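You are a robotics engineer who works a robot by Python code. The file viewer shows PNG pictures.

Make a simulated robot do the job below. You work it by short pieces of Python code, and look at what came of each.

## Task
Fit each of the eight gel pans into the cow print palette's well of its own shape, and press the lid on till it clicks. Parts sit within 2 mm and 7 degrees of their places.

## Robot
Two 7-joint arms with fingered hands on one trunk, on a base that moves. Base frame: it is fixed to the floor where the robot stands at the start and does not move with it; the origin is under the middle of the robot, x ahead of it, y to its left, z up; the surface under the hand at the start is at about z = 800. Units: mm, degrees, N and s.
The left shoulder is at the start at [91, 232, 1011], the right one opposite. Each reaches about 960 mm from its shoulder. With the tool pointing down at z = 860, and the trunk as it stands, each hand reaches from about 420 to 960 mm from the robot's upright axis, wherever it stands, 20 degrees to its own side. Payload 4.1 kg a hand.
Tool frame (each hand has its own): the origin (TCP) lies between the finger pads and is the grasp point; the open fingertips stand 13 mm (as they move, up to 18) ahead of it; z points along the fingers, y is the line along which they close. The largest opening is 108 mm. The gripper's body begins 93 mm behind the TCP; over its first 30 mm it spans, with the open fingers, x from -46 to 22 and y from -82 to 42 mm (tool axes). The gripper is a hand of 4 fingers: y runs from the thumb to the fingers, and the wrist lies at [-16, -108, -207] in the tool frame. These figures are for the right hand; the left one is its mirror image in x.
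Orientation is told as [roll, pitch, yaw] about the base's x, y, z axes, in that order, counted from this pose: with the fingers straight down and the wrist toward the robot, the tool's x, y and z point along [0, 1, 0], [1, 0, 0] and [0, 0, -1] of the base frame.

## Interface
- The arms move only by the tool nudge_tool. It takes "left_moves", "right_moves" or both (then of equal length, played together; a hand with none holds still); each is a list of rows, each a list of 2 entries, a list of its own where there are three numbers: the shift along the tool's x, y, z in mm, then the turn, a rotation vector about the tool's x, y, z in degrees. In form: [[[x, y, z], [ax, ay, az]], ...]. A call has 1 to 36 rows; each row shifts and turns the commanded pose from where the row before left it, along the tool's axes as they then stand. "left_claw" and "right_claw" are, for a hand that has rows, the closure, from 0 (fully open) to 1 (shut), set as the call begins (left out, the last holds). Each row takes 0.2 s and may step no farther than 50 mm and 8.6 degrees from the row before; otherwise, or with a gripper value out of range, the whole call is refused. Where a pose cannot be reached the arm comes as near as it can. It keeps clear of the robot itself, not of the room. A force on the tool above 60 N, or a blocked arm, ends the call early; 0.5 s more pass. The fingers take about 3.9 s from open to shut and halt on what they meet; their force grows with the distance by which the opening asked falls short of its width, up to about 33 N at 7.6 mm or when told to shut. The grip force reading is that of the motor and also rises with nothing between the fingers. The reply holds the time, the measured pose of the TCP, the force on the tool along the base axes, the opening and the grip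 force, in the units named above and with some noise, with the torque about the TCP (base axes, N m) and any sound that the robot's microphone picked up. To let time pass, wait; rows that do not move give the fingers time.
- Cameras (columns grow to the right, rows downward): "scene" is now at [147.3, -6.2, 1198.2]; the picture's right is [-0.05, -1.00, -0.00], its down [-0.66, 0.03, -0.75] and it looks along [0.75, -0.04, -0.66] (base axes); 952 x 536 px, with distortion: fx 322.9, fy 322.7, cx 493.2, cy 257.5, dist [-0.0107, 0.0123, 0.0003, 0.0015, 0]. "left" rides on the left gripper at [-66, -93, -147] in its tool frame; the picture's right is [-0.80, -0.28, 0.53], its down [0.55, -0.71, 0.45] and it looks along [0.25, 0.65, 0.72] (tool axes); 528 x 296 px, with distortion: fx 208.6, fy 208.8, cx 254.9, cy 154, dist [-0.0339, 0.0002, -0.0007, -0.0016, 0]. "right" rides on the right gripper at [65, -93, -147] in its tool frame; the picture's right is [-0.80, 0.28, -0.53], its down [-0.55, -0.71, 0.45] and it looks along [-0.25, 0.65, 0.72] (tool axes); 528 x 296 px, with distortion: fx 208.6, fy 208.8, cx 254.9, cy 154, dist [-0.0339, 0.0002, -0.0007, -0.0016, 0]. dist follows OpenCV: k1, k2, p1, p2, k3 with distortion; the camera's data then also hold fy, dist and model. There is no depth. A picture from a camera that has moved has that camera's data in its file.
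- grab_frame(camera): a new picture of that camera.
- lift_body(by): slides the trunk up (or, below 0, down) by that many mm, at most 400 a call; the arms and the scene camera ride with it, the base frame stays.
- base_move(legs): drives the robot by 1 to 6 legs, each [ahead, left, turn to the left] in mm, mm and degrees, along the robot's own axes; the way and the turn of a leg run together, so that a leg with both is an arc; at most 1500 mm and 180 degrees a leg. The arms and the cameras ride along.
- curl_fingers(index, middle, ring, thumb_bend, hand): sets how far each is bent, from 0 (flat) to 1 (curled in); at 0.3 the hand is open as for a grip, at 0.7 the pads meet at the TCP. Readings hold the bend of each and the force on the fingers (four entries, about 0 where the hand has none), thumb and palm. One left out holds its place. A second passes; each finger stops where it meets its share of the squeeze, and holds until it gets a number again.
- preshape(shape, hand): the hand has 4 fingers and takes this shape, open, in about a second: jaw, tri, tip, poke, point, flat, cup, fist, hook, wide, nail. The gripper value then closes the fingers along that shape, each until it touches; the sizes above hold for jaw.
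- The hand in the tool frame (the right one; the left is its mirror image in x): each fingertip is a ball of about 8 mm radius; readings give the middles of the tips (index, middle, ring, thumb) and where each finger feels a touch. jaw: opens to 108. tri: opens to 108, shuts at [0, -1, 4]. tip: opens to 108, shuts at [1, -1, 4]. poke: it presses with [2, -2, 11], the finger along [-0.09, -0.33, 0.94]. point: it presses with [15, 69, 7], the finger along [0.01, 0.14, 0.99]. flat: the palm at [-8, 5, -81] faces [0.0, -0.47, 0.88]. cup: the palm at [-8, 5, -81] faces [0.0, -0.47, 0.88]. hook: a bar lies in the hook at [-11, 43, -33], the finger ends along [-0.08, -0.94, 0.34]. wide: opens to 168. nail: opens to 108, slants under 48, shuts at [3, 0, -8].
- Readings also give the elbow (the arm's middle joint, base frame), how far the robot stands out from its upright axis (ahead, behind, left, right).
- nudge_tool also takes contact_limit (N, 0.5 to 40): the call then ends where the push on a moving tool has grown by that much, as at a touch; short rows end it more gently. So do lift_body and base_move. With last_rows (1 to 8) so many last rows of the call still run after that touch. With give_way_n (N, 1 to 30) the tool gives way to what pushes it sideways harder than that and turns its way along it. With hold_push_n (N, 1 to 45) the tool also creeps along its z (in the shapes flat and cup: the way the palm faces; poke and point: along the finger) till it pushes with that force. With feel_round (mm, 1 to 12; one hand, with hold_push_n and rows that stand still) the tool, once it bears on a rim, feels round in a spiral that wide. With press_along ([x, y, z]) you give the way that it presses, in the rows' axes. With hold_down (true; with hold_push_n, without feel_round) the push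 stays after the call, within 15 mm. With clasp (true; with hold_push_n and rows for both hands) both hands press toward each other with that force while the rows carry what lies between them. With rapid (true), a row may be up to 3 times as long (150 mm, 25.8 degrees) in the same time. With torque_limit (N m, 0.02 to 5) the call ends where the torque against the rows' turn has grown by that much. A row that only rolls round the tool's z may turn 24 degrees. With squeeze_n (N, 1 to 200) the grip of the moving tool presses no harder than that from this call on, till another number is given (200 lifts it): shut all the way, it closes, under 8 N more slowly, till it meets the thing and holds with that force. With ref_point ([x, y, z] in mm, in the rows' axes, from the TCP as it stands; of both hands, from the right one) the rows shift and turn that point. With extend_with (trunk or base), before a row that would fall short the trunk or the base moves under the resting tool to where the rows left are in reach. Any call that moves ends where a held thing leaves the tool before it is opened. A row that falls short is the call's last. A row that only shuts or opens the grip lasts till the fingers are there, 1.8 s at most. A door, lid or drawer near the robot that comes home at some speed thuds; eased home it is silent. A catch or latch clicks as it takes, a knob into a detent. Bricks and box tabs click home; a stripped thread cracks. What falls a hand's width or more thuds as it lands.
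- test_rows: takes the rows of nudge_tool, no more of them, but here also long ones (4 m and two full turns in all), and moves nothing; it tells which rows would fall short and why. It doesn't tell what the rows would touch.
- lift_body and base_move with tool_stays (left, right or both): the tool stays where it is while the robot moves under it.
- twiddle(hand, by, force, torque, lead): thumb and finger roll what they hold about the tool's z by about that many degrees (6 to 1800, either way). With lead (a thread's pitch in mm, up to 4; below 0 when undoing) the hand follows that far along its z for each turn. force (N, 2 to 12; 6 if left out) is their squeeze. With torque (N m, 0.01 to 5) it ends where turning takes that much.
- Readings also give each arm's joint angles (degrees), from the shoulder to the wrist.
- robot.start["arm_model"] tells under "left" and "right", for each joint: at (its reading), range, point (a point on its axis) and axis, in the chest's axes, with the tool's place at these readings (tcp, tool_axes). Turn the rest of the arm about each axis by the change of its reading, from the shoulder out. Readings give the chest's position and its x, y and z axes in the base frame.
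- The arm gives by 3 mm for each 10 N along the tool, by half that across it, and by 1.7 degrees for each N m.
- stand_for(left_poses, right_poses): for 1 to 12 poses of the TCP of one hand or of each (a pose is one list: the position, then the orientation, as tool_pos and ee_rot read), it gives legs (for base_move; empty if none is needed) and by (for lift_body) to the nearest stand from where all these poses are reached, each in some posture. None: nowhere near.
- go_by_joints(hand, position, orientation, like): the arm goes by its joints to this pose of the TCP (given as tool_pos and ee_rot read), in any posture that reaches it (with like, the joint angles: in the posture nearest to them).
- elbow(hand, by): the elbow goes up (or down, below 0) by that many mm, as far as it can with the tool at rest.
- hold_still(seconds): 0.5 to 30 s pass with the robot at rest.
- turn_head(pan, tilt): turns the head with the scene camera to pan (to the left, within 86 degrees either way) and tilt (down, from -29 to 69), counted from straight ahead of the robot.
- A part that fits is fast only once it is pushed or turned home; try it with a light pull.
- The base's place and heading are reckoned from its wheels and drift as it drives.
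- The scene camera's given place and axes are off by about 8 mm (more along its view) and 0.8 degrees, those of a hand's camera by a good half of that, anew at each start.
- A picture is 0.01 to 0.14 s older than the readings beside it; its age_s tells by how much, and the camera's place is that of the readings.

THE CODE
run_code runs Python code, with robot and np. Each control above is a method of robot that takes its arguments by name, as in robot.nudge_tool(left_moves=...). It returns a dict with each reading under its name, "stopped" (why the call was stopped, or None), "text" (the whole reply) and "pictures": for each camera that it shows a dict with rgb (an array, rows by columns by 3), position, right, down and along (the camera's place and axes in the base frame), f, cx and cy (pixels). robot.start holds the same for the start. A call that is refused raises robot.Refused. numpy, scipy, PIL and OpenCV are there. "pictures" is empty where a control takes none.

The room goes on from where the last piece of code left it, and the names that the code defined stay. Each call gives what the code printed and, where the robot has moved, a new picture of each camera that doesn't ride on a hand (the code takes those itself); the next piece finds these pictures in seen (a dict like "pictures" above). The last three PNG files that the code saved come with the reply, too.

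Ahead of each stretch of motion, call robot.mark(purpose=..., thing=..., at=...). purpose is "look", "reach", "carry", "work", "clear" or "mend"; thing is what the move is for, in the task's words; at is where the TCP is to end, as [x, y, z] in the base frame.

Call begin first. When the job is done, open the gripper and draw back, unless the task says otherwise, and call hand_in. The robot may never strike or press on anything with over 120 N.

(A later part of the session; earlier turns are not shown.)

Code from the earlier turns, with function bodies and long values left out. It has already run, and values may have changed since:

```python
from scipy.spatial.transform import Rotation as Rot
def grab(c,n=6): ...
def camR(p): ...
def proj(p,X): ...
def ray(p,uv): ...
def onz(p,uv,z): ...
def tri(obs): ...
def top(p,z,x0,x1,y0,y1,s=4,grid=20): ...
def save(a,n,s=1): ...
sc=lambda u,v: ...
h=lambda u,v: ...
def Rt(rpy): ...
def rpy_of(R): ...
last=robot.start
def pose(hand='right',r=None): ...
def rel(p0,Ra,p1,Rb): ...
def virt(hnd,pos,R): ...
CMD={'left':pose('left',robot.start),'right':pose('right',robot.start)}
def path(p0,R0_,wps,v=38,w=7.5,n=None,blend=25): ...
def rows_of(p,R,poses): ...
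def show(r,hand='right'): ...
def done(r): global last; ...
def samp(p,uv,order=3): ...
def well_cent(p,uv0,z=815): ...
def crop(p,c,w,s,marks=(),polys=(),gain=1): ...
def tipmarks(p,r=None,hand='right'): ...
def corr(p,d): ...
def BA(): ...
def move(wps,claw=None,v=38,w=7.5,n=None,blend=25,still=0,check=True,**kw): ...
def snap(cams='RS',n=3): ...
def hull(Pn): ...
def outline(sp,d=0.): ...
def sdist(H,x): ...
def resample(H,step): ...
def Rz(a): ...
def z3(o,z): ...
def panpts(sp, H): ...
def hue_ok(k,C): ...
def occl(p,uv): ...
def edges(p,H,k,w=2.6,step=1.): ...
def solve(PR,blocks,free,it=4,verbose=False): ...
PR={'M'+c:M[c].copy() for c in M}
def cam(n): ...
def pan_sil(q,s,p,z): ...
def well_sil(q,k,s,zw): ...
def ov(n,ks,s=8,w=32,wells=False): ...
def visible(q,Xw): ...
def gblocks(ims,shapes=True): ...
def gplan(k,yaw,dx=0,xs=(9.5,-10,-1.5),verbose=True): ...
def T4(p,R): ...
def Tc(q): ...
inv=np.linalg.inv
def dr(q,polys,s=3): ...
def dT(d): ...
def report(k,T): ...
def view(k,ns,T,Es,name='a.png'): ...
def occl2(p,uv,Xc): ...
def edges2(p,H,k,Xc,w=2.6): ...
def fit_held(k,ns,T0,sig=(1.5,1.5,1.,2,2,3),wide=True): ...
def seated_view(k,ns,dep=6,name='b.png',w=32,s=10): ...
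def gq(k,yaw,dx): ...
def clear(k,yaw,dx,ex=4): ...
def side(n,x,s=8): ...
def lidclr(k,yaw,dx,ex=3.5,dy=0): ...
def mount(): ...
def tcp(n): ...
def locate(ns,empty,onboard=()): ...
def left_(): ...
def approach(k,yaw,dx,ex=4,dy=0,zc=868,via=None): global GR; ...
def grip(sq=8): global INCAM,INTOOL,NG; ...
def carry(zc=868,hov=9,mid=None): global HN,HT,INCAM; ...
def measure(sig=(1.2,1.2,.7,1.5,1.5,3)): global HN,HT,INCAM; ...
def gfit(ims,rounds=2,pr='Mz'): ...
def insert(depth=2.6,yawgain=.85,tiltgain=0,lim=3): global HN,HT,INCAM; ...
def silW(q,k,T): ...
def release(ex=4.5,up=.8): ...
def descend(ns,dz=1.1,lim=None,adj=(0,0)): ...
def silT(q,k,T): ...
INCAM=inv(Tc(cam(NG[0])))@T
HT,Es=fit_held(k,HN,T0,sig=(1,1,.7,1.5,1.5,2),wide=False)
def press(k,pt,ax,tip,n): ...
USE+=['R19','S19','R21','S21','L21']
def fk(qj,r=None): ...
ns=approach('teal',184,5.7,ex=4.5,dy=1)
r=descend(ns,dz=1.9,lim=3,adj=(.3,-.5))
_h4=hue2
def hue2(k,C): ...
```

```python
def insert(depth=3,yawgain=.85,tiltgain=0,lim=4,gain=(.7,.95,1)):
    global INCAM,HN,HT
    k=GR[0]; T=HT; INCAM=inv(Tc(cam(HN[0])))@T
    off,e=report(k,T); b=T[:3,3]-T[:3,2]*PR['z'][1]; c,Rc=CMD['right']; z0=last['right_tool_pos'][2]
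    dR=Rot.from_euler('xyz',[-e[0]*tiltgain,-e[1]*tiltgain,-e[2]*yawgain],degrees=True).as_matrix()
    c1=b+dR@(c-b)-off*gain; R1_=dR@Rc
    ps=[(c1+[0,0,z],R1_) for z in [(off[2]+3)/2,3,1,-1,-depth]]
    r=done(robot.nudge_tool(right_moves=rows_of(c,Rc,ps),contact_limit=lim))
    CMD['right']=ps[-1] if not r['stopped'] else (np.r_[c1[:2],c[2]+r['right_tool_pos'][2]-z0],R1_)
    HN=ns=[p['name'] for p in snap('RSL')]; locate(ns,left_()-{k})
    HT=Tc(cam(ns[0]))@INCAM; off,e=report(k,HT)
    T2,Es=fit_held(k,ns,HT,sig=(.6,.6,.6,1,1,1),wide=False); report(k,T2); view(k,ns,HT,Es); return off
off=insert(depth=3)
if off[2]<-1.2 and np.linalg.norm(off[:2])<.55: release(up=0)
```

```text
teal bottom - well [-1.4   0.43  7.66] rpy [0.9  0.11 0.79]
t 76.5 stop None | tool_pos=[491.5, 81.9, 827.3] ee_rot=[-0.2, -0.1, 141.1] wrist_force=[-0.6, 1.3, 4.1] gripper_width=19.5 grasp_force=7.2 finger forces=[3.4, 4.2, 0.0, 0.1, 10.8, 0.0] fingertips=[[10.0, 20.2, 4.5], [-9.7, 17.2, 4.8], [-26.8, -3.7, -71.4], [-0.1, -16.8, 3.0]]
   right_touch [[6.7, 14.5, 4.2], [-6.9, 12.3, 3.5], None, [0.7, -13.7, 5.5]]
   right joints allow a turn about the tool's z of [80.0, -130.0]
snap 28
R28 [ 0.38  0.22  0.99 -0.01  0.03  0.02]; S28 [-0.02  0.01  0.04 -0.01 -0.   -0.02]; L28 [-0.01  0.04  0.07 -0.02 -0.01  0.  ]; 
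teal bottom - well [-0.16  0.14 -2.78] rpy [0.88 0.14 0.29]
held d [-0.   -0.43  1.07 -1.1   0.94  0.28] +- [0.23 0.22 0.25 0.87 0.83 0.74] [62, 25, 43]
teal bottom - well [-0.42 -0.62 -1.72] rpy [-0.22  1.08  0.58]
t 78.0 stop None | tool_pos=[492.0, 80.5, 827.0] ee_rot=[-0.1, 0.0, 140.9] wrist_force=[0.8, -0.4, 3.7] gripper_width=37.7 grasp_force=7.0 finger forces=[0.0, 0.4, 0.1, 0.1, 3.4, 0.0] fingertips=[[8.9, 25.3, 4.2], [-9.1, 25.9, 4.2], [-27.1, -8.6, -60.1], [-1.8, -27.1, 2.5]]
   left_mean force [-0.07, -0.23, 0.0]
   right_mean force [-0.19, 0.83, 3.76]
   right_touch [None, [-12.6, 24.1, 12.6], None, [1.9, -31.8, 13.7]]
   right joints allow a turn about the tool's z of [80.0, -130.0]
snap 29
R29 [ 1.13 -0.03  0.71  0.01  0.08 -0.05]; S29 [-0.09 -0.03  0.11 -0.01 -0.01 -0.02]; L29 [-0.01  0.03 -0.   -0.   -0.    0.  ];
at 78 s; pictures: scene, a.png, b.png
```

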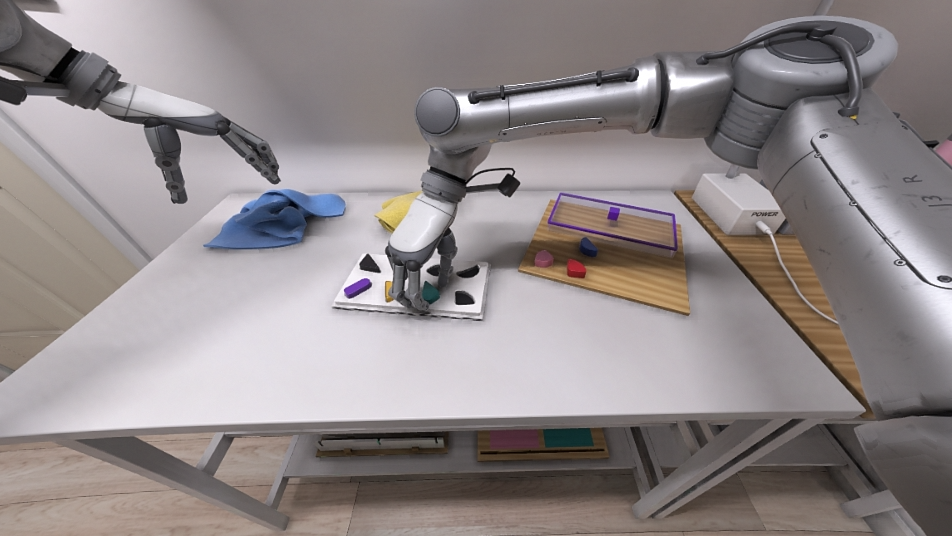

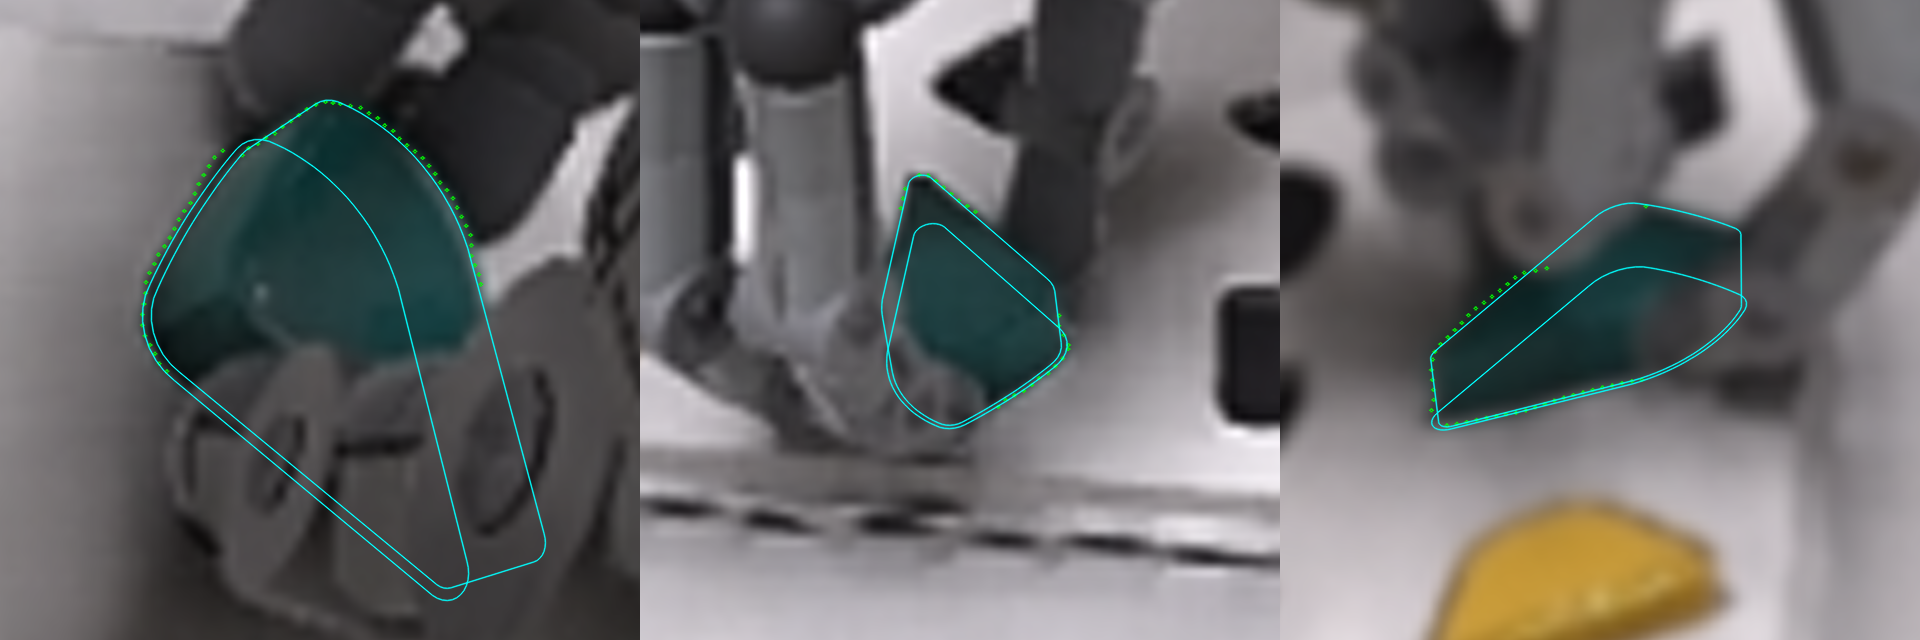

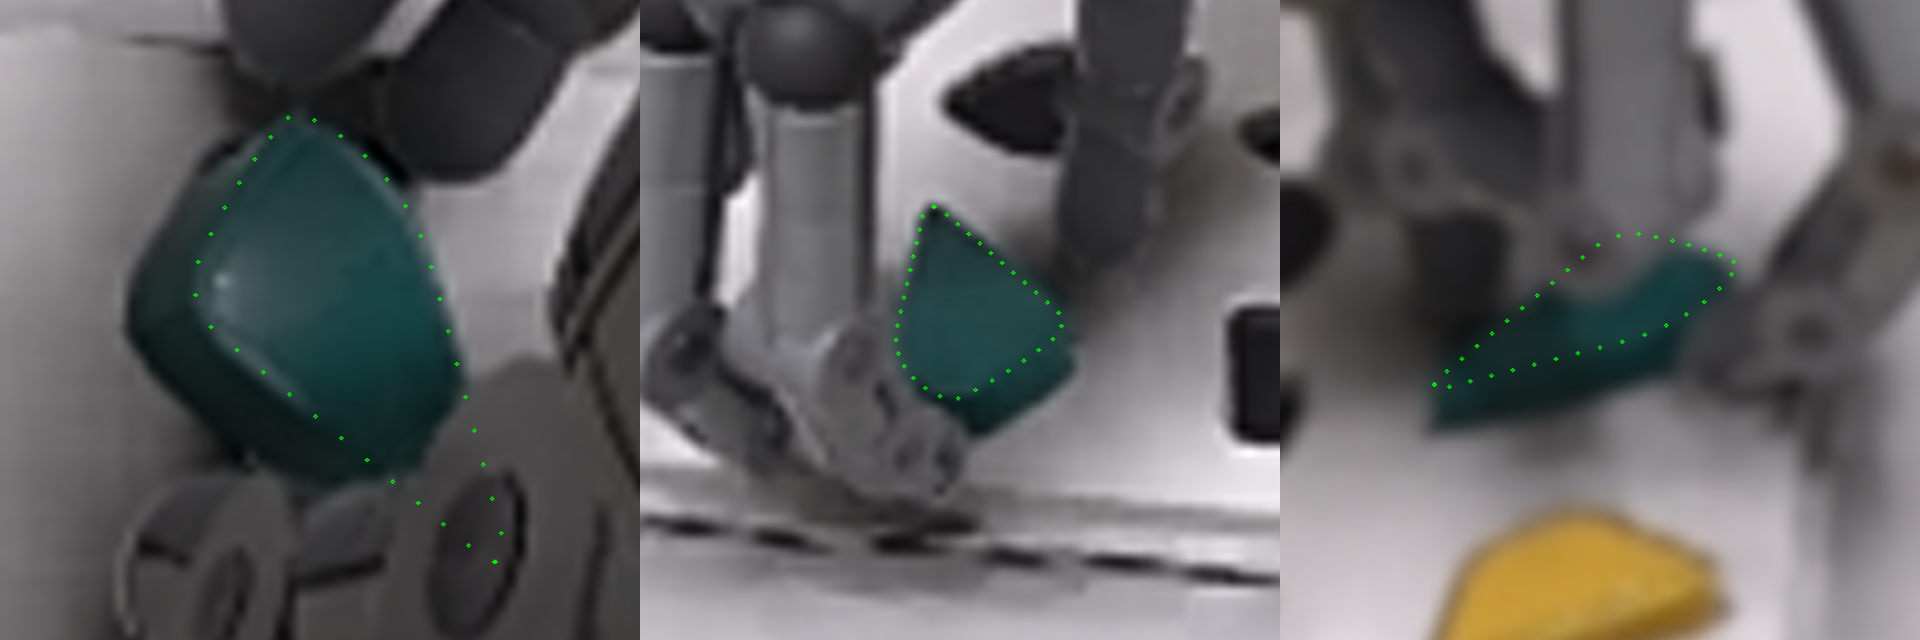

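```python
clear('red',123,0,ex=9)
ns=approach('red',123,0,ex=9)
save(ov(ns[0],['red'],10,36),'a.png'); print(last['right_joint angles'],last['stands out'])
```

```text
red 123 137 w 23 pick {} place {} every row is in reach
red 123 0 ys [ 18.4  18.2 -19.5] normals [ 45. -44.  -4.] width 23.4
t 80.5 stop None | tool_pos=[546.8, -162.8, 844.6] ee_rot=[0.2, 0.1, 123.2] wrist_force=[-0.3, 0.0, -0.1] gripper_width=38.8 grasp_force=0.1 finger forces=[0.0, 0.0, 0.0, 0.0, 0.0, 0.0] fingertips=[[10.5, 27.6, 3.3], [-8.8, 28.3, 4.2], [-27.1, -8.6, -60.1], [-2.3, -29.1, 2.8]]
   right joints allow a turn about the tool's z of [60.0, -130.0]
snap 30
R30 [-0.62 -0.49  0.25  0.05 -0.04  0.05]; S30 [ 0.04 -0.04  0.06 -0.01 -0.01 -0.04]; 
tcp err [-0.24  0.13 -0.81] [  0.19   0.04 123.29]
[97.3, 65.0, -86.1, 104.2, 141.9, -70.4, -74.5] [682.0, 289.0, 657.0, 549.0]
at 81 s; pictures: scene, r.png, a.png
```

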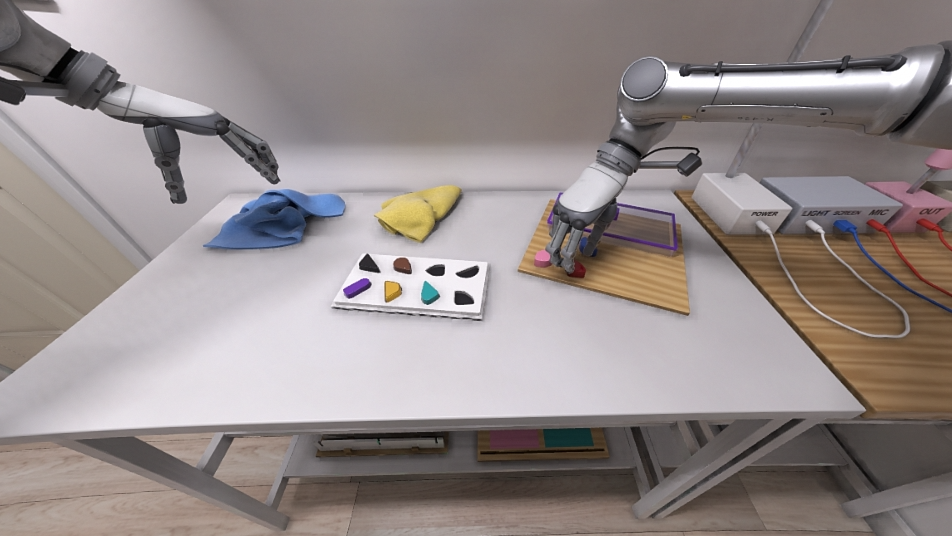

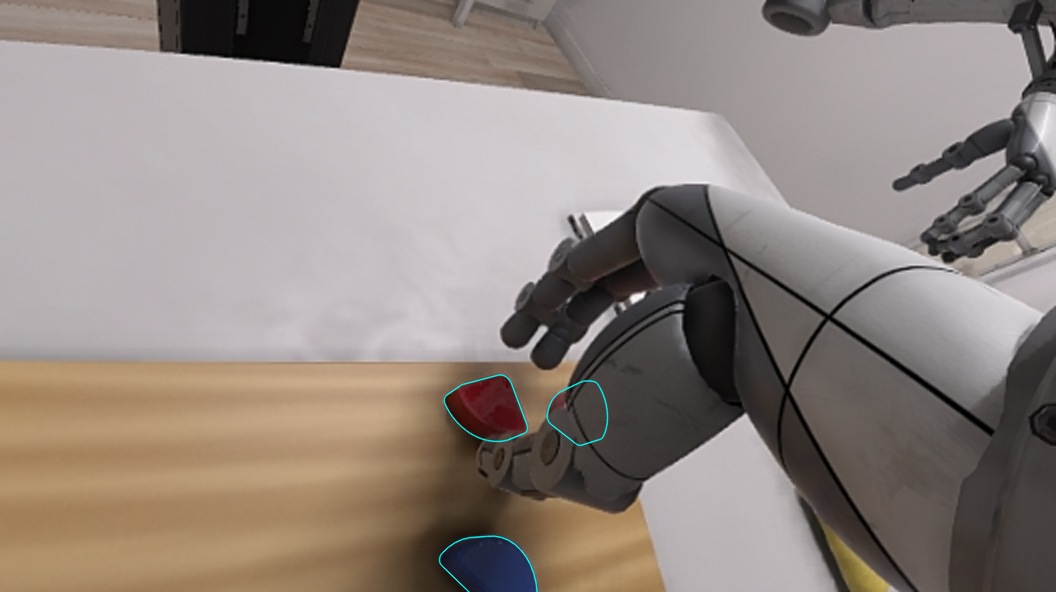

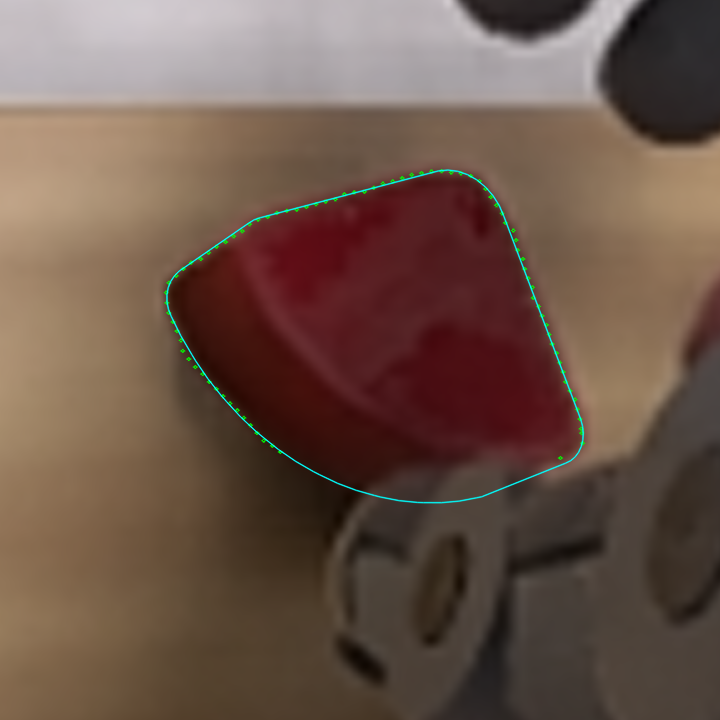

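```python
r=descend(ns,dz=1.3)
grip(7); print(tcp(NG[0])[:3,3])
```

```text
t 81.7 stop None | tool_pos=[546.8, -162.3, 826.4] ee_rot=[0.2, 0.1, 123.2] wrist_force=[-0.3, 0.1, 0.0] gripper_width=38.8 grasp_force=0.0 finger forces=[0.0, 0.0, 0.0, 0.0, 0.0, 0.1] fingertips=[[10.5, 27.6, 3.3], [-8.8, 28.3, 4.2], [-27.1, -8.6, -60.1], [-2.3, -29.1, 2.8]]
   right joints allow a turn about the tool's z of [50.0, -130.0]
t 83.4 stop None | tool_pos=[546.7, -162.2, 826.6] ee_rot=[0.2, 0.1, 123.2] wrist_force=[-0.3, 0.2, -0.6] gripper_width=18.7 grasp_force=7.2 finger forces=[3.5, 3.7, 0.1, 0.0, 6.5, 0.0] fingertips=[[8.7, 18.2, 5.1], [-8.8, 16.9, 3.9], [-27.0, -8.6, -64.7], [-0.9, -18.5, 2.5]]
   left_mean force [-0.09, 0.09, 0.02]
   right_mean force [0.0, 0.06, 0.23]
   right_touch [[5.5, 14.0, 4.6], [-4.7, 14.2, 3.9], None, [0.2, -11.0, 2.8]]
   right joints allow a turn about the tool's z of [50.0, -130.0]
snap 31
R31 [-0.3  -0.13  0.16  0.02 -0.02  0.02]; S31 [ 0.01  0.    0.1   0.   -0.01 -0.05]; 
held d [-0.72  0.2   0.09 -0.27 -0.57 -1.2 ] +- [0.19 0.33 0.23 1.3  1.29 1.07] [47, 22]
[ 546.27 -162.5   826.09]
at 83 s; pictures: scene, a.png
```

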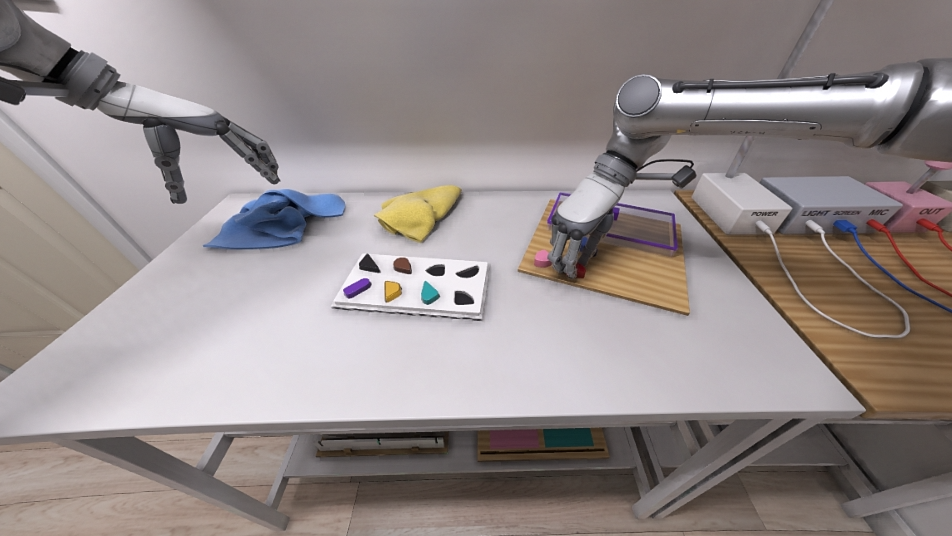

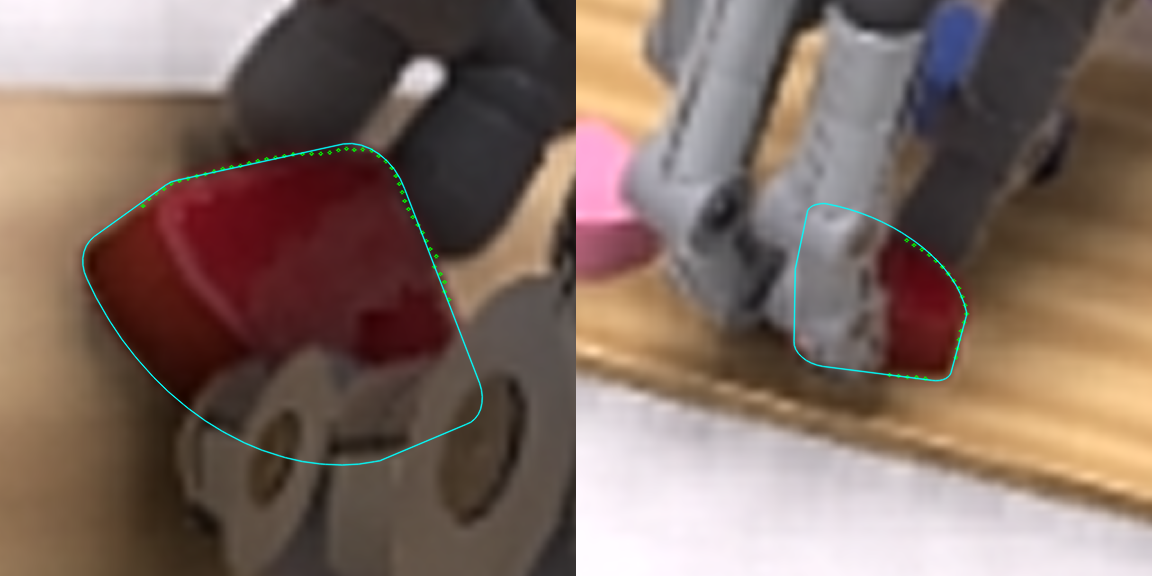

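```python
carry(hov=7)
```

```text
t 85.7 stop None | tool_pos=[486.3, 29.1, 836.5] ee_rot=[0.0, -0.2, 138.5] wrist_force=[0.1, -1.0, -0.1] gripper_width=19.2 grasp_force=7.1 finger forces=[3.4, 3.6, 0.0, 0.0, 6.6, 0.0] fingertips=[[8.7, 18.2, 5.1], [-9.6, 17.3, 3.2], [-26.8, -4.4, -70.5], [-1.3, -17.4, 2.7]]
   right_touch [[5.5, 14.1, 4.3], [-4.6, 12.6, 3.3], None, [0.5, -11.9, 3.3]]
   right joints allow a turn about the tool's z of [90.0, -140.0]
snap 32
R32 [ 0.62  0.13  0.3   0.    0.02 -0.02]; S32 [ 0.1   0.05  0.01 -0.01  0.03 -0.  ]; L32 [-0.07  0.07  0.07 -0.02 -0.02 -0.  ]; 
red bottom - well [-2.6  -0.78  6.11] rpy [-0.02 -0.3   0.48]
held d [ 0.01 -0.41 -0.22  0.63 -1.    1.36] +- [0.18 0.24 0.23 1.23 1.01 0.83] [76, 36, 33]
red bottom - well [-2.3  -1.01  5.89] rpy [ 0.59 -1.31  1.83]
at 86 s; pictures: scene, a.png, r.png
```

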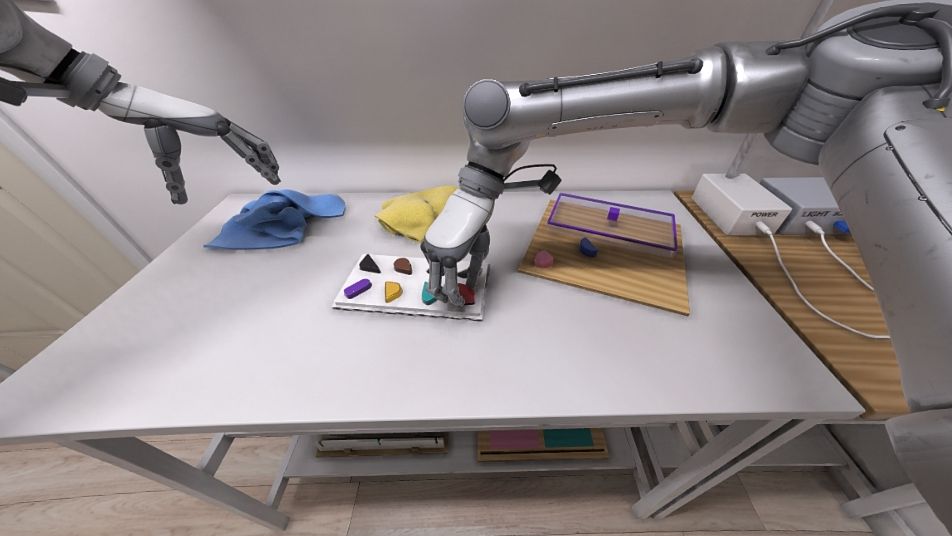

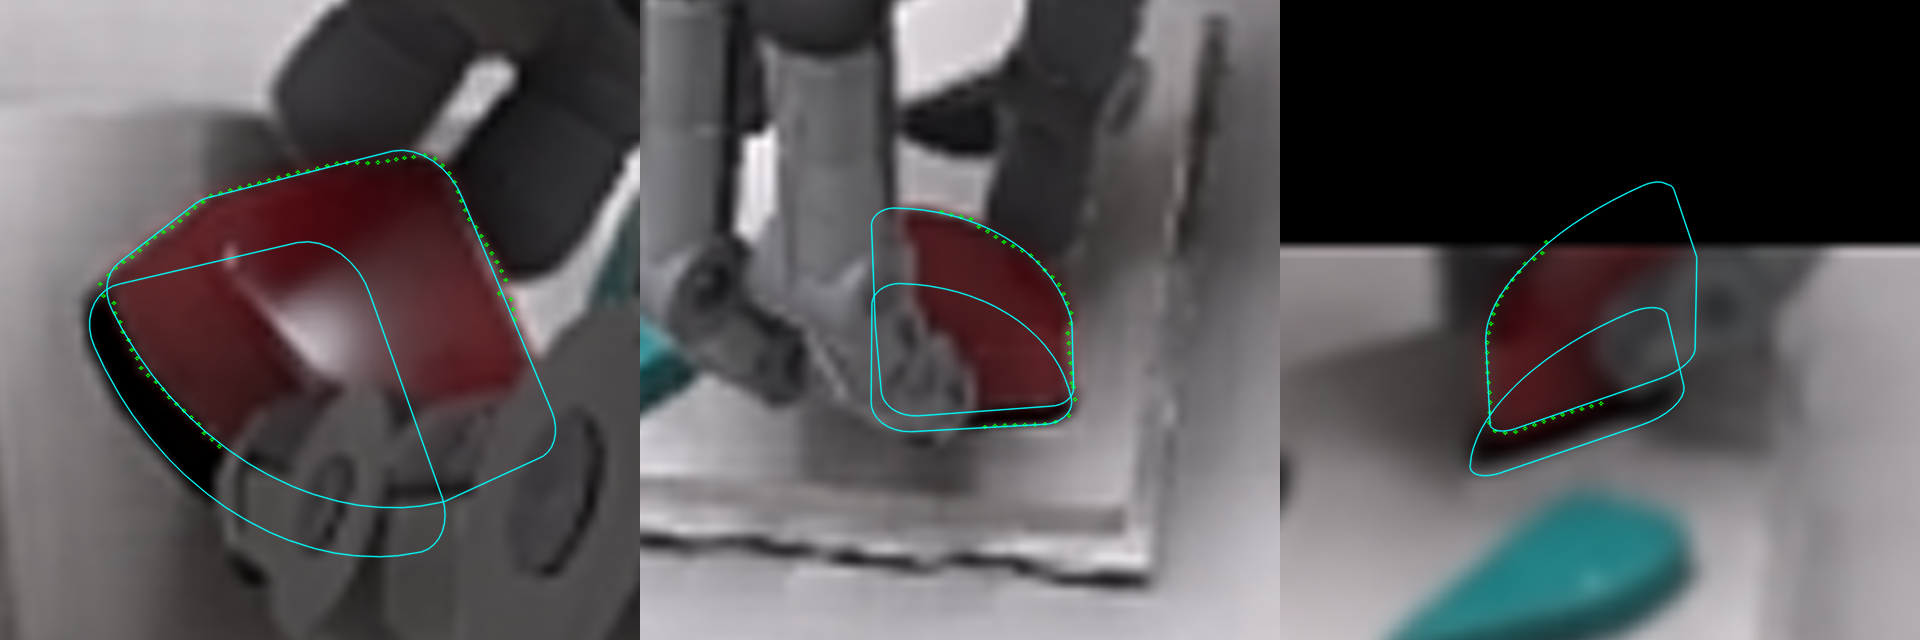

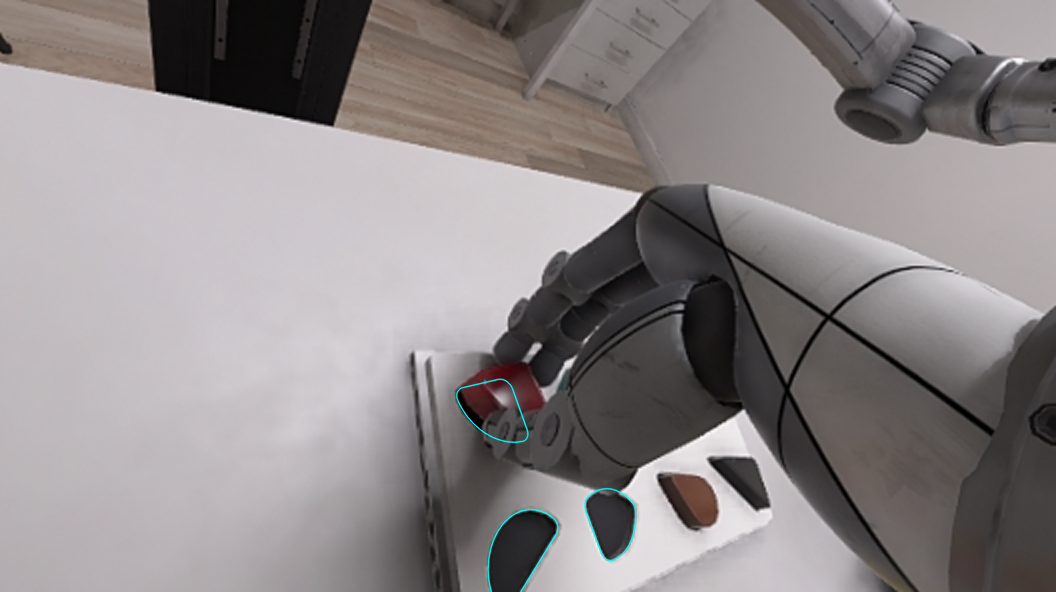

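```python
off=insert(depth=3.4,gain=(.82,.9,1),yawgain=.7)
if off[2]<-2 and np.linalg.norm(off[:2])<.9: release(up=0)
```

```text
red bottom - well [-2.3  -1.01  5.89] rpy [ 0.59 -1.31  1.83]
t 87.2 stop None | tool_pos=[487.5, 29.7, 829.0] ee_rot=[0.1, 0.1, 137.4] wrist_force=[0.1, -0.9, 1.0] gripper_width=19.7 grasp_force=6.8 finger forces=[3.4, 3.4, 0.0, 0.1, 6.6, 0.1] fingertips=[[9.0, 17.1, 4.9], [-9.6, 17.3, 3.2], [-26.8, -4.4, -70.5], [-1.3, -17.4, 2.7]]
   right_touch [[5.5, 14.8, 3.7], [-5.4, 12.9, 3.6], None, [0.6, -12.5, 2.5]]
   right joints allow a turn about the tool's z of [90.0, -140.0]
snap 33
R33 [ 0.51 -0.65  0.33  0.08  0.04 -0.04]; S33 [ 0.12  0.06  0.01 -0.02  0.03 -0.  ]; L33 [-0.04  0.05  0.04 -0.01 -0.01  0.  ]; 
red bottom - well [ 0.05 -0.15 -1.68] rpy [ 0.52 -1.57  0.58]
held d [-0.04 -0.56  0.74 -1.1   0.76  0.31] +- [0.16 0.23 0.24 0.87 0.85 0.68] [70, 36, 38]
red bottom - well [-0.22 -1.03 -0.95] rpy [-0.59 -0.81  0.89]
at 87 s; pictures: scene, a.png
```

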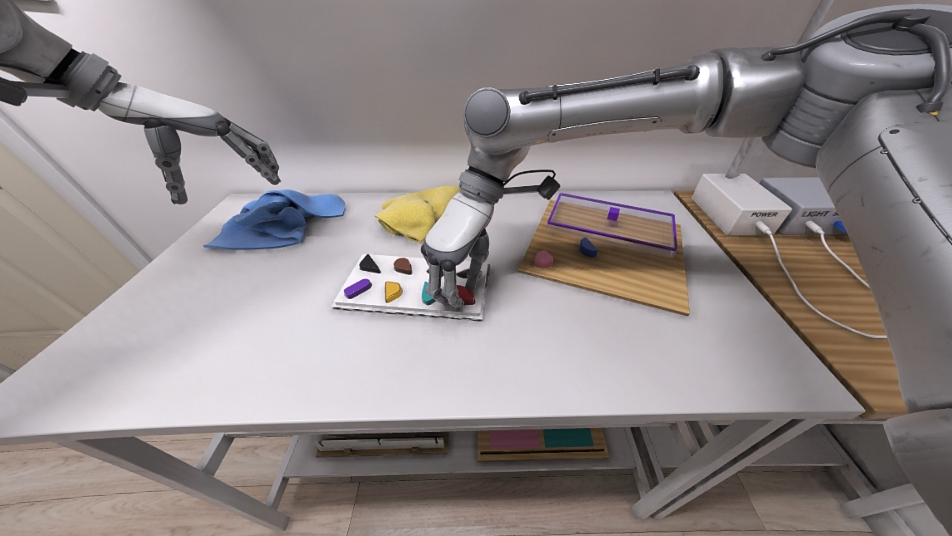

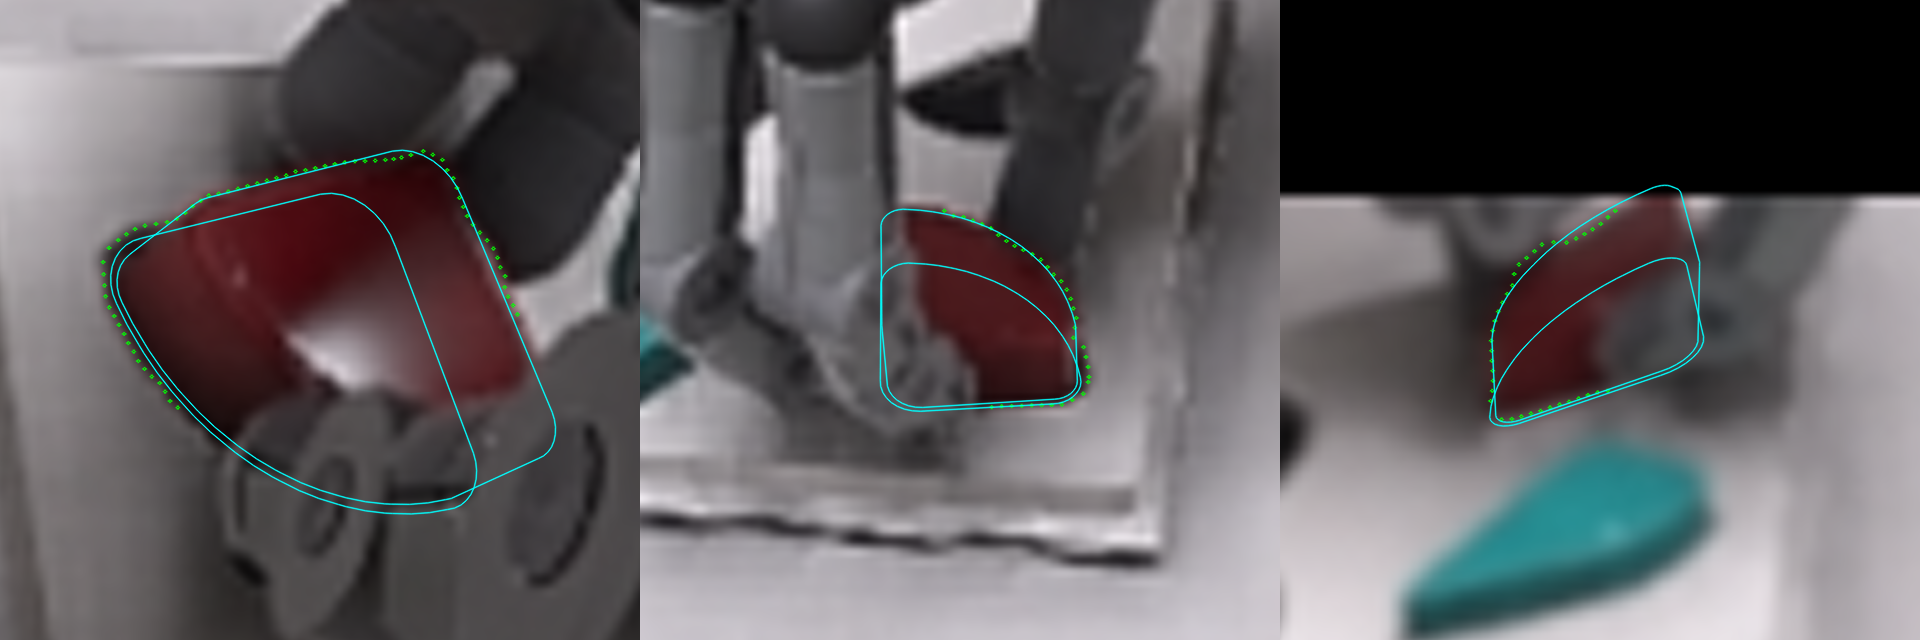

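```python
def small(d):
    c,Rc=CMD['right']; ps=[(c+np.array(d,float),Rc)]; r=done(robot.nudge_tool(right_moves=rows_of(c,Rc,ps))); CMD['right']=ps[-1]; return r
small([0,.2,-1.8]); release(up=0)
```

```text
t 87.9 stop None | tool_pos=[487.8, 30.6, 827.4] ee_rot=[0.1, 0.1, 137.3] wrist_force=[0.6, 0.2, 0.7] gripper_width=19.5 grasp_force=6.9 finger forces=[3.6, 3.8, 0.1, 0.1, 6.5, 0.0] fingertips=[[9.0, 17.1, 4.9], [-9.6, 17.3, 3.2], [-26.8, -4.4, -70.5], [-1.3, -17.4, 2.7]]
   right_touch [[5.9, 13.8, 5.3], [-4.9, 13.6, 4.2], None, [0.1, -11.9, 2.8]]
   right joints allow a turn about the tool's z of [90.0, -140.0]
t 89.3 stop None | tool_pos=[487.7, 30.6, 827.6] ee_rot=[0.1, 0.1, 137.3] wrist_force=[-0.1, -0.6, 0.2] gripper_width=31.0 grasp_force=0.2 finger forces=[0.3, 0.0, 0.1, 0.0, 0.0, 0.0] fingertips=[[8.9, 23.8, 5.0], [-8.7, 24.7, 3.9], [-27.0, -7.4, -60.8], [-1.3, -25.5, 2.8]]
   left_mean force [-0.2, 0.02, -0.07]
   right_mean force [-0.12, 0.17, 0.3]
   right_touch [[11.8, 25.0, 13.2], None, None, None]
   right joints allow a turn about the tool's z of [90.0, -140.0]
snap 34
R34 [-0.54 -0.79  0.57  0.11 -0.06  0.01]; S34 [ 0.13  0.07  0.01 -0.02  0.04 -0.  ]; L34 [-0.04  0.07  0.06 -0.01 -0.01  0.  ];
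at 89 s; pictures: scene, b.png
```

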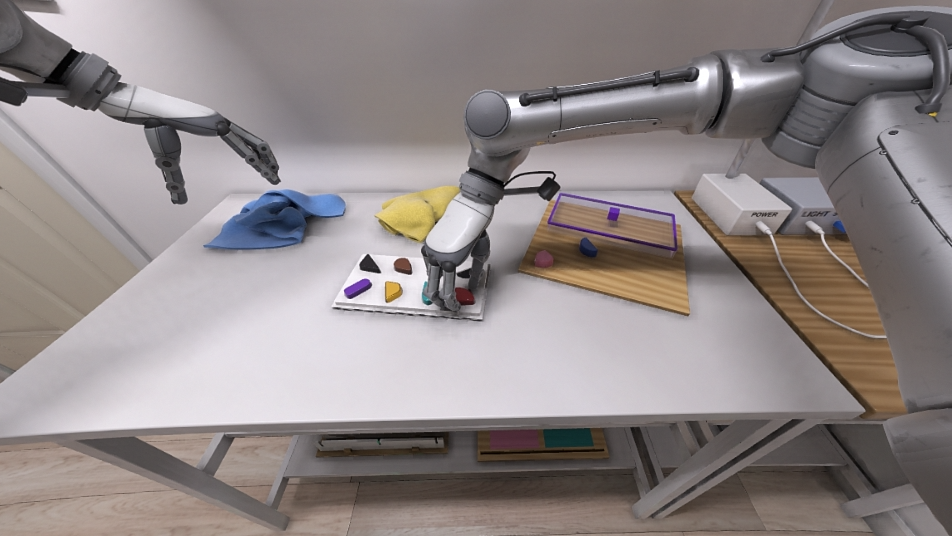

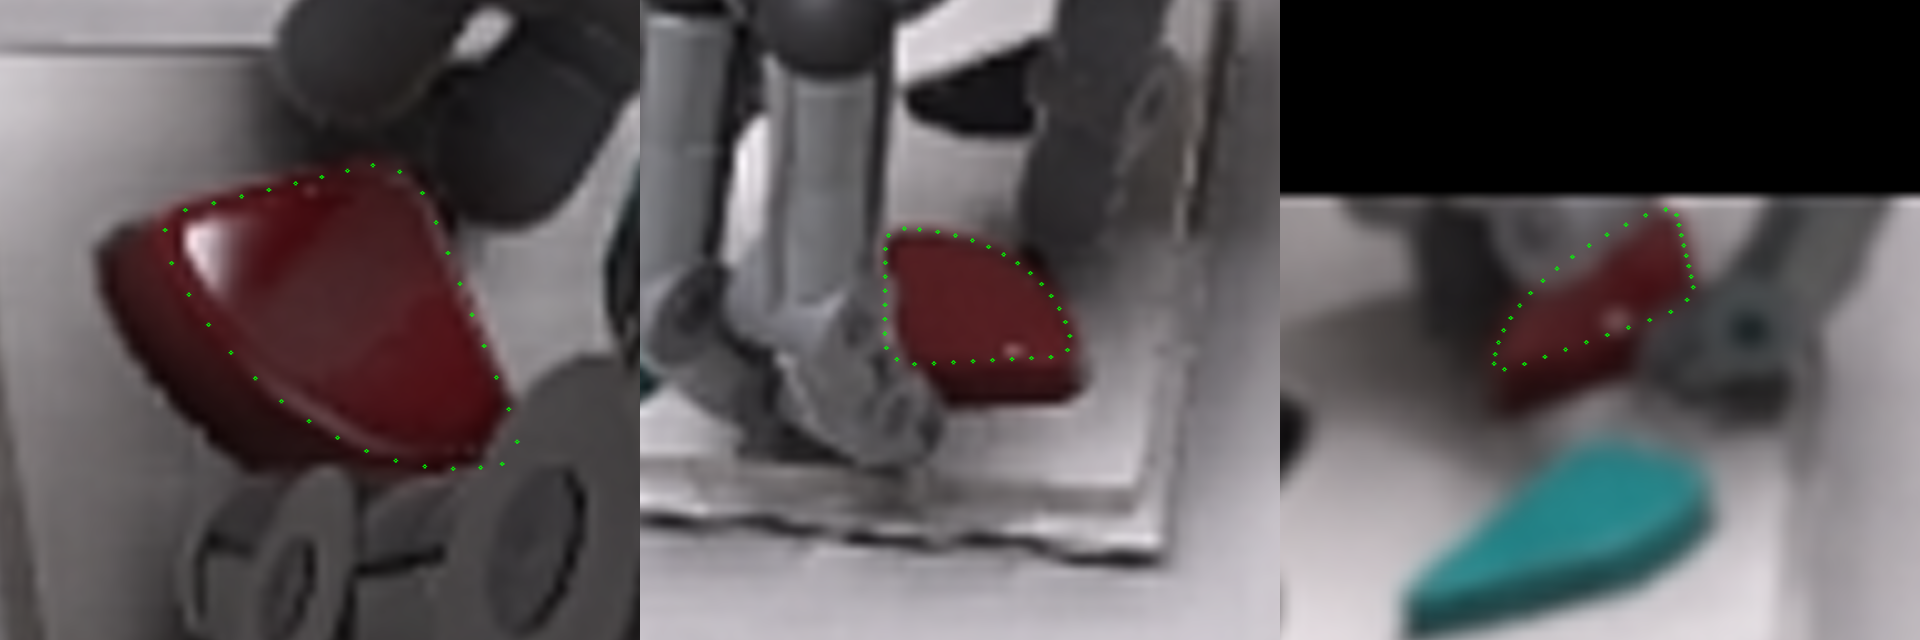

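```python
USE+=['R25','R27','S27','R30','R32']; gfit(USE)
for a in [('blue',98,-1),('blue',102,-1),('blue',107,0),('pink',115,0),('pink',78,3)]:
    clear(*a,ex=6); lidclr(*a,ex=6)
```

```text
1025.3 1017.0 1019.5 1019.6 
DR30 [-0.73 -0.32  0.16  0.04 -0.06  0.05]
DR32 [ 0.44  0.21  0.17 -0.02  0.02 -0.01]
DS27 [-0.11 -0.03  0.08 -0.01 -0.   -0.  ]
Mleft [ 1.86  8.83  7.36 -0.41 -0.05 -0.06]
Mright [-3.08  1.27  3.3  -0.3  -0.51 -0.64]
Mscene [-2.79 -0.87 -4.04 -0.06 -0.04 -0.67]
z [823.65  16.07]
zw [812.37   0.9 ]
blue 98 198 w 19 pick {} place {} every row is in reach
    -1 [ 16.1  16.  -15.4] [ 20. -24.  -9.] lid: fingers, thumb, knuckle [np.float64(38.4), np.float64(10.6), np.float64(5.4)]
blue 102 202 w 19 pick {'lid': np.float64(8.3)} place {} every row is in reach
    -1 [ 16.3  15.6 -15.5] [ 17. -22.  -5.] lid: fingers, thumb, knuckle [np.float64(41.2), np.float64(9.0), np.float64(3.7)]
blue 107 207 w 19 pick {'lid': np.float64(7.5)} place {} every row is in reach
    0 [ 16.3  15.7 -15.7] [ 20. -21.  -0.] lid: fingers, thumb, knuckle [np.float64(45.5), np.float64(7.8), np.float64(2.3)]
pink 115 90 w 26 pick {} place {'blue': np.float64(3.3)} every row is in reach
    0 [ 18.3  18.8 -20. ] [ 39. -38.  -2.] lid: fingers, thumb, knuckle [np.float64(116.9), np.float64(66.1), np.float64(60.4)]
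pink 78 53 w 30 pick {} place {'brown': np.float64(8.5), 'blue': np.float64(5.1)} every row is in reach
    3 [ 19.3  19.  -23.3] [ 31. -23.   2.] lid: fingers, thumb, knuckle [np.float64(92.8), np.float64(86.6), np.float64(82.7)]
at 89 s; pictures: scene
```

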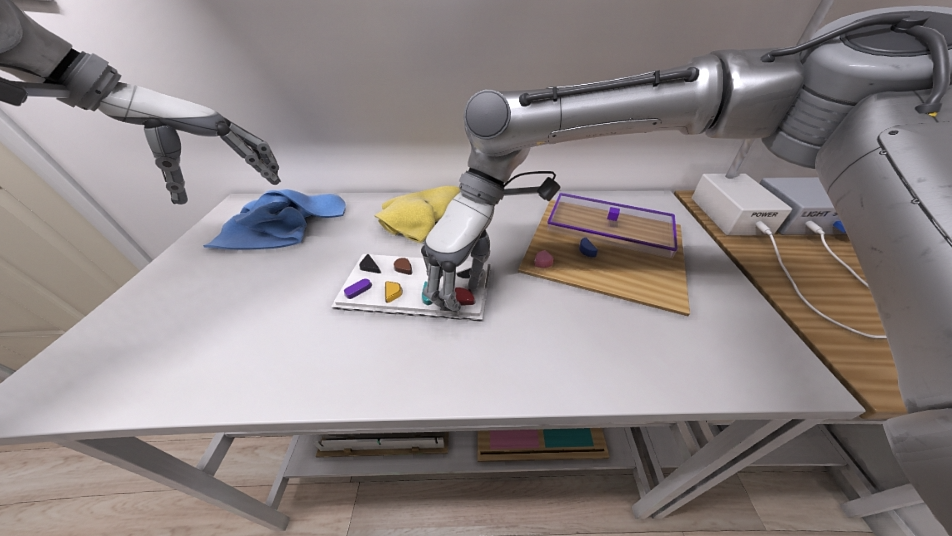

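```python
ns=approach('pink',115,-.3,ex=6)
save(ov(ns[0],['pink'],10,36),'a.png')
```

```text
pink 115 -0.3 ys [ 19.9  19.6 -21. ] normals [ 38. -38.  -2.] width 26.4
t 91.3 stop None | tool_pos=[574.9, -111.4, 845.3] ee_rot=[-0.1, 0.0, 115.5] wrist_force=[-0.1, -0.4, -0.1] gripper_width=35.8 grasp_force=0.0 finger forces=[0.0, 0.0, 0.0, 0.1, 0.1, 0.0] fingertips=[[9.8, 26.9, 4.3], [-9.1, 27.6, 3.4], [-27.0, -6.6, -59.7], [-1.8, -27.9, 2.4]]
   right joints allow a turn about the tool's z of [50.0, -140.0]
snap 35
R35 [ 0.26  0.28  0.11 -0.03  0.05  0.02]; S35 [ 0.01  0.02  0.14 -0.   -0.01 -0.  ]; 
tcp err [ 0.7  -1.54  0.64] [ -0.1   -0.02 115.39]
at 91 s; pictures: scene, r.png, a.png
```

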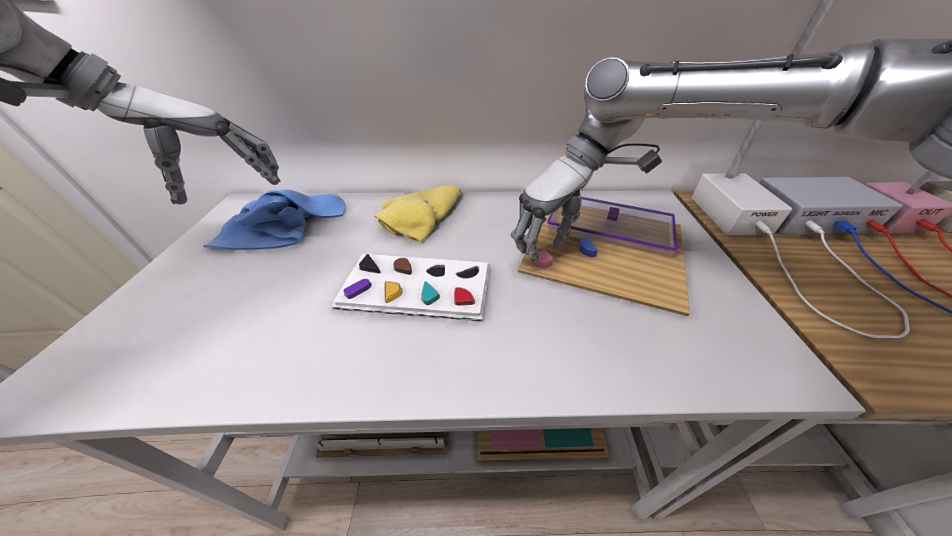

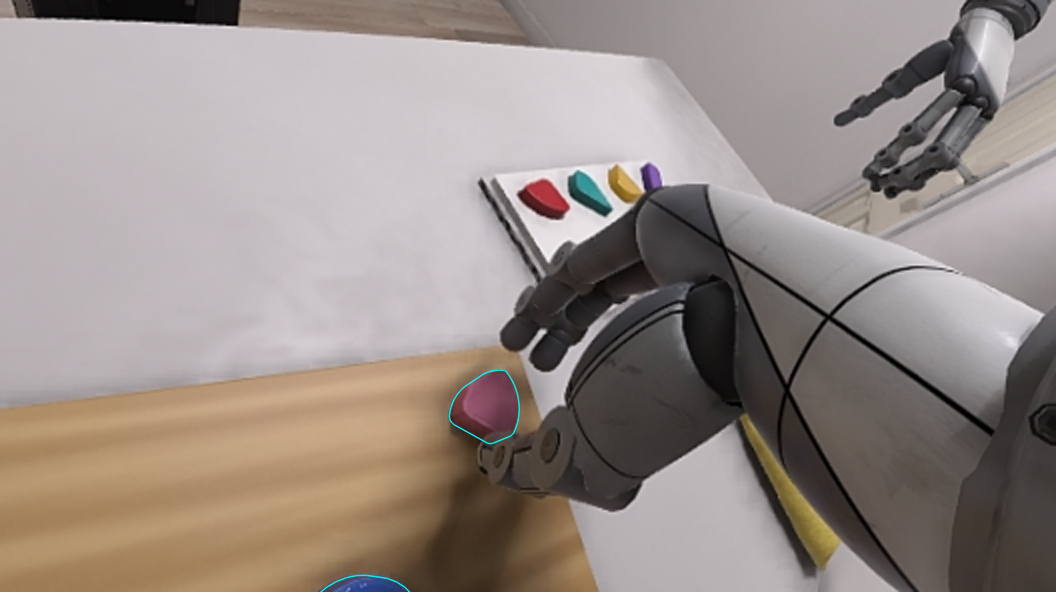

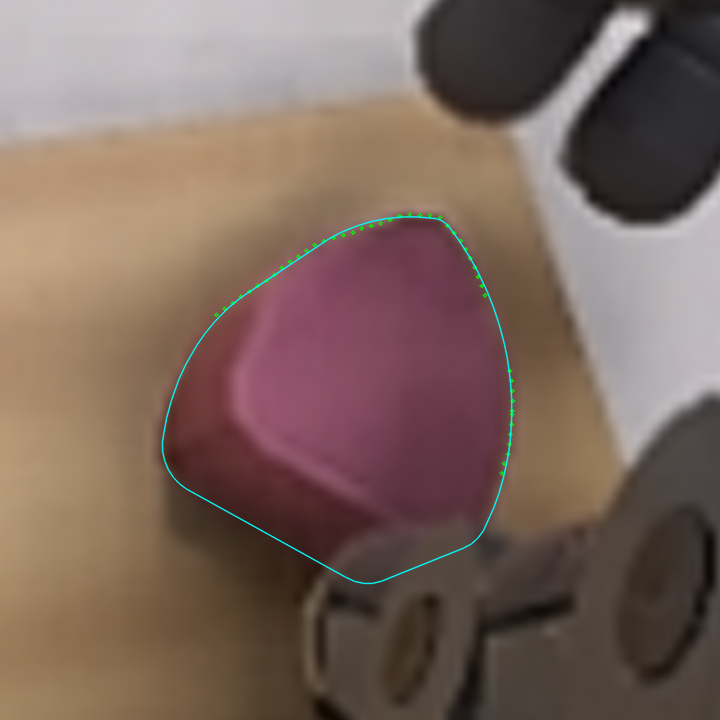

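```python
def descend(ns,dz=1.7,lim=None,adj=(0,0),g=.5):
    k,yaw,dx,dy,wd=GR; c,Rc=CMD['right']; e=tcp(ns[0])[:3,3]-c; tg=np.r_[c[:2],PR['z'][0]+dz]-g*e+Rc@[*adj,0]
    kw=dict(contact_limit=lim) if lim else {}
    r=move([(tg,Rc)],v=5 if lim else 10,check=False,**kw)
    if r['stopped']: CMD['right']=(np.r_[tg[:2],r['right_tool_pos'][2]-e[2]],Rc)
    return r
r=descend(ns)
grip(7); print(tcp(NG[0])[:3,3])
```

```text
t 92.5 stop None | tool_pos=[574.0, -110.5, 826.1] ee_rot=[0.2, 0.0, 115.3] wrist_force=[0.5, -0.1, 0.3] gripper_width=35.8 grasp_force=0.1 finger forces=[0.0, 0.0, 0.0, 0.0, 0.0, 0.1] fingertips=[[9.8, 26.9, 4.3], [-9.1, 27.6, 3.4], [-27.0, -6.6, -59.7], [-1.8, -27.9, 2.4]]
   right joints allow a turn about the tool's z of [50.0, -140.0]
t 94.0 stop None | tool_pos=[574.1, -110.5, 826.2] ee_rot=[0.2, 0.1, 115.3] wrist_force=[0.2, 0.0, 0.6] gripper_width=23.1 grasp_force=6.7 finger forces=[3.8, 2.5, 0.0, 0.0, 6.3, 0.1] fingertips=[[9.7, 17.2, 2.9], [-9.0, 19.4, 3.7], [-26.8, -7.5, -65.7], [-0.6, -19.8, 3.0]]
   left_mean force [-0.25, 0.08, -0.09]
   right_mean force [-0.06, 0.17, 0.07]
   right_touch [[5.3, 14.2, 3.5], [-5.2, 15.4, 4.0], None, [-1.4, -14.4, 2.9]]
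   right joints allow a turn about the tool's z of [50.0, -140.0]
snap 36
R36 [0. 0. 0. 0. 0. 0.]; S36 [-0.02 -0.    0.07 -0.   -0.01  0.01]; 
held d [ 1.15 -0.34  0.33  1.   -0.02 -3.38] +- [0.25 0.34 0.25 1.3  1.1  2.03] [48, 30]
[ 574.94 -110.01  824.96]
at 94 s; pictures: scene, a.png
```

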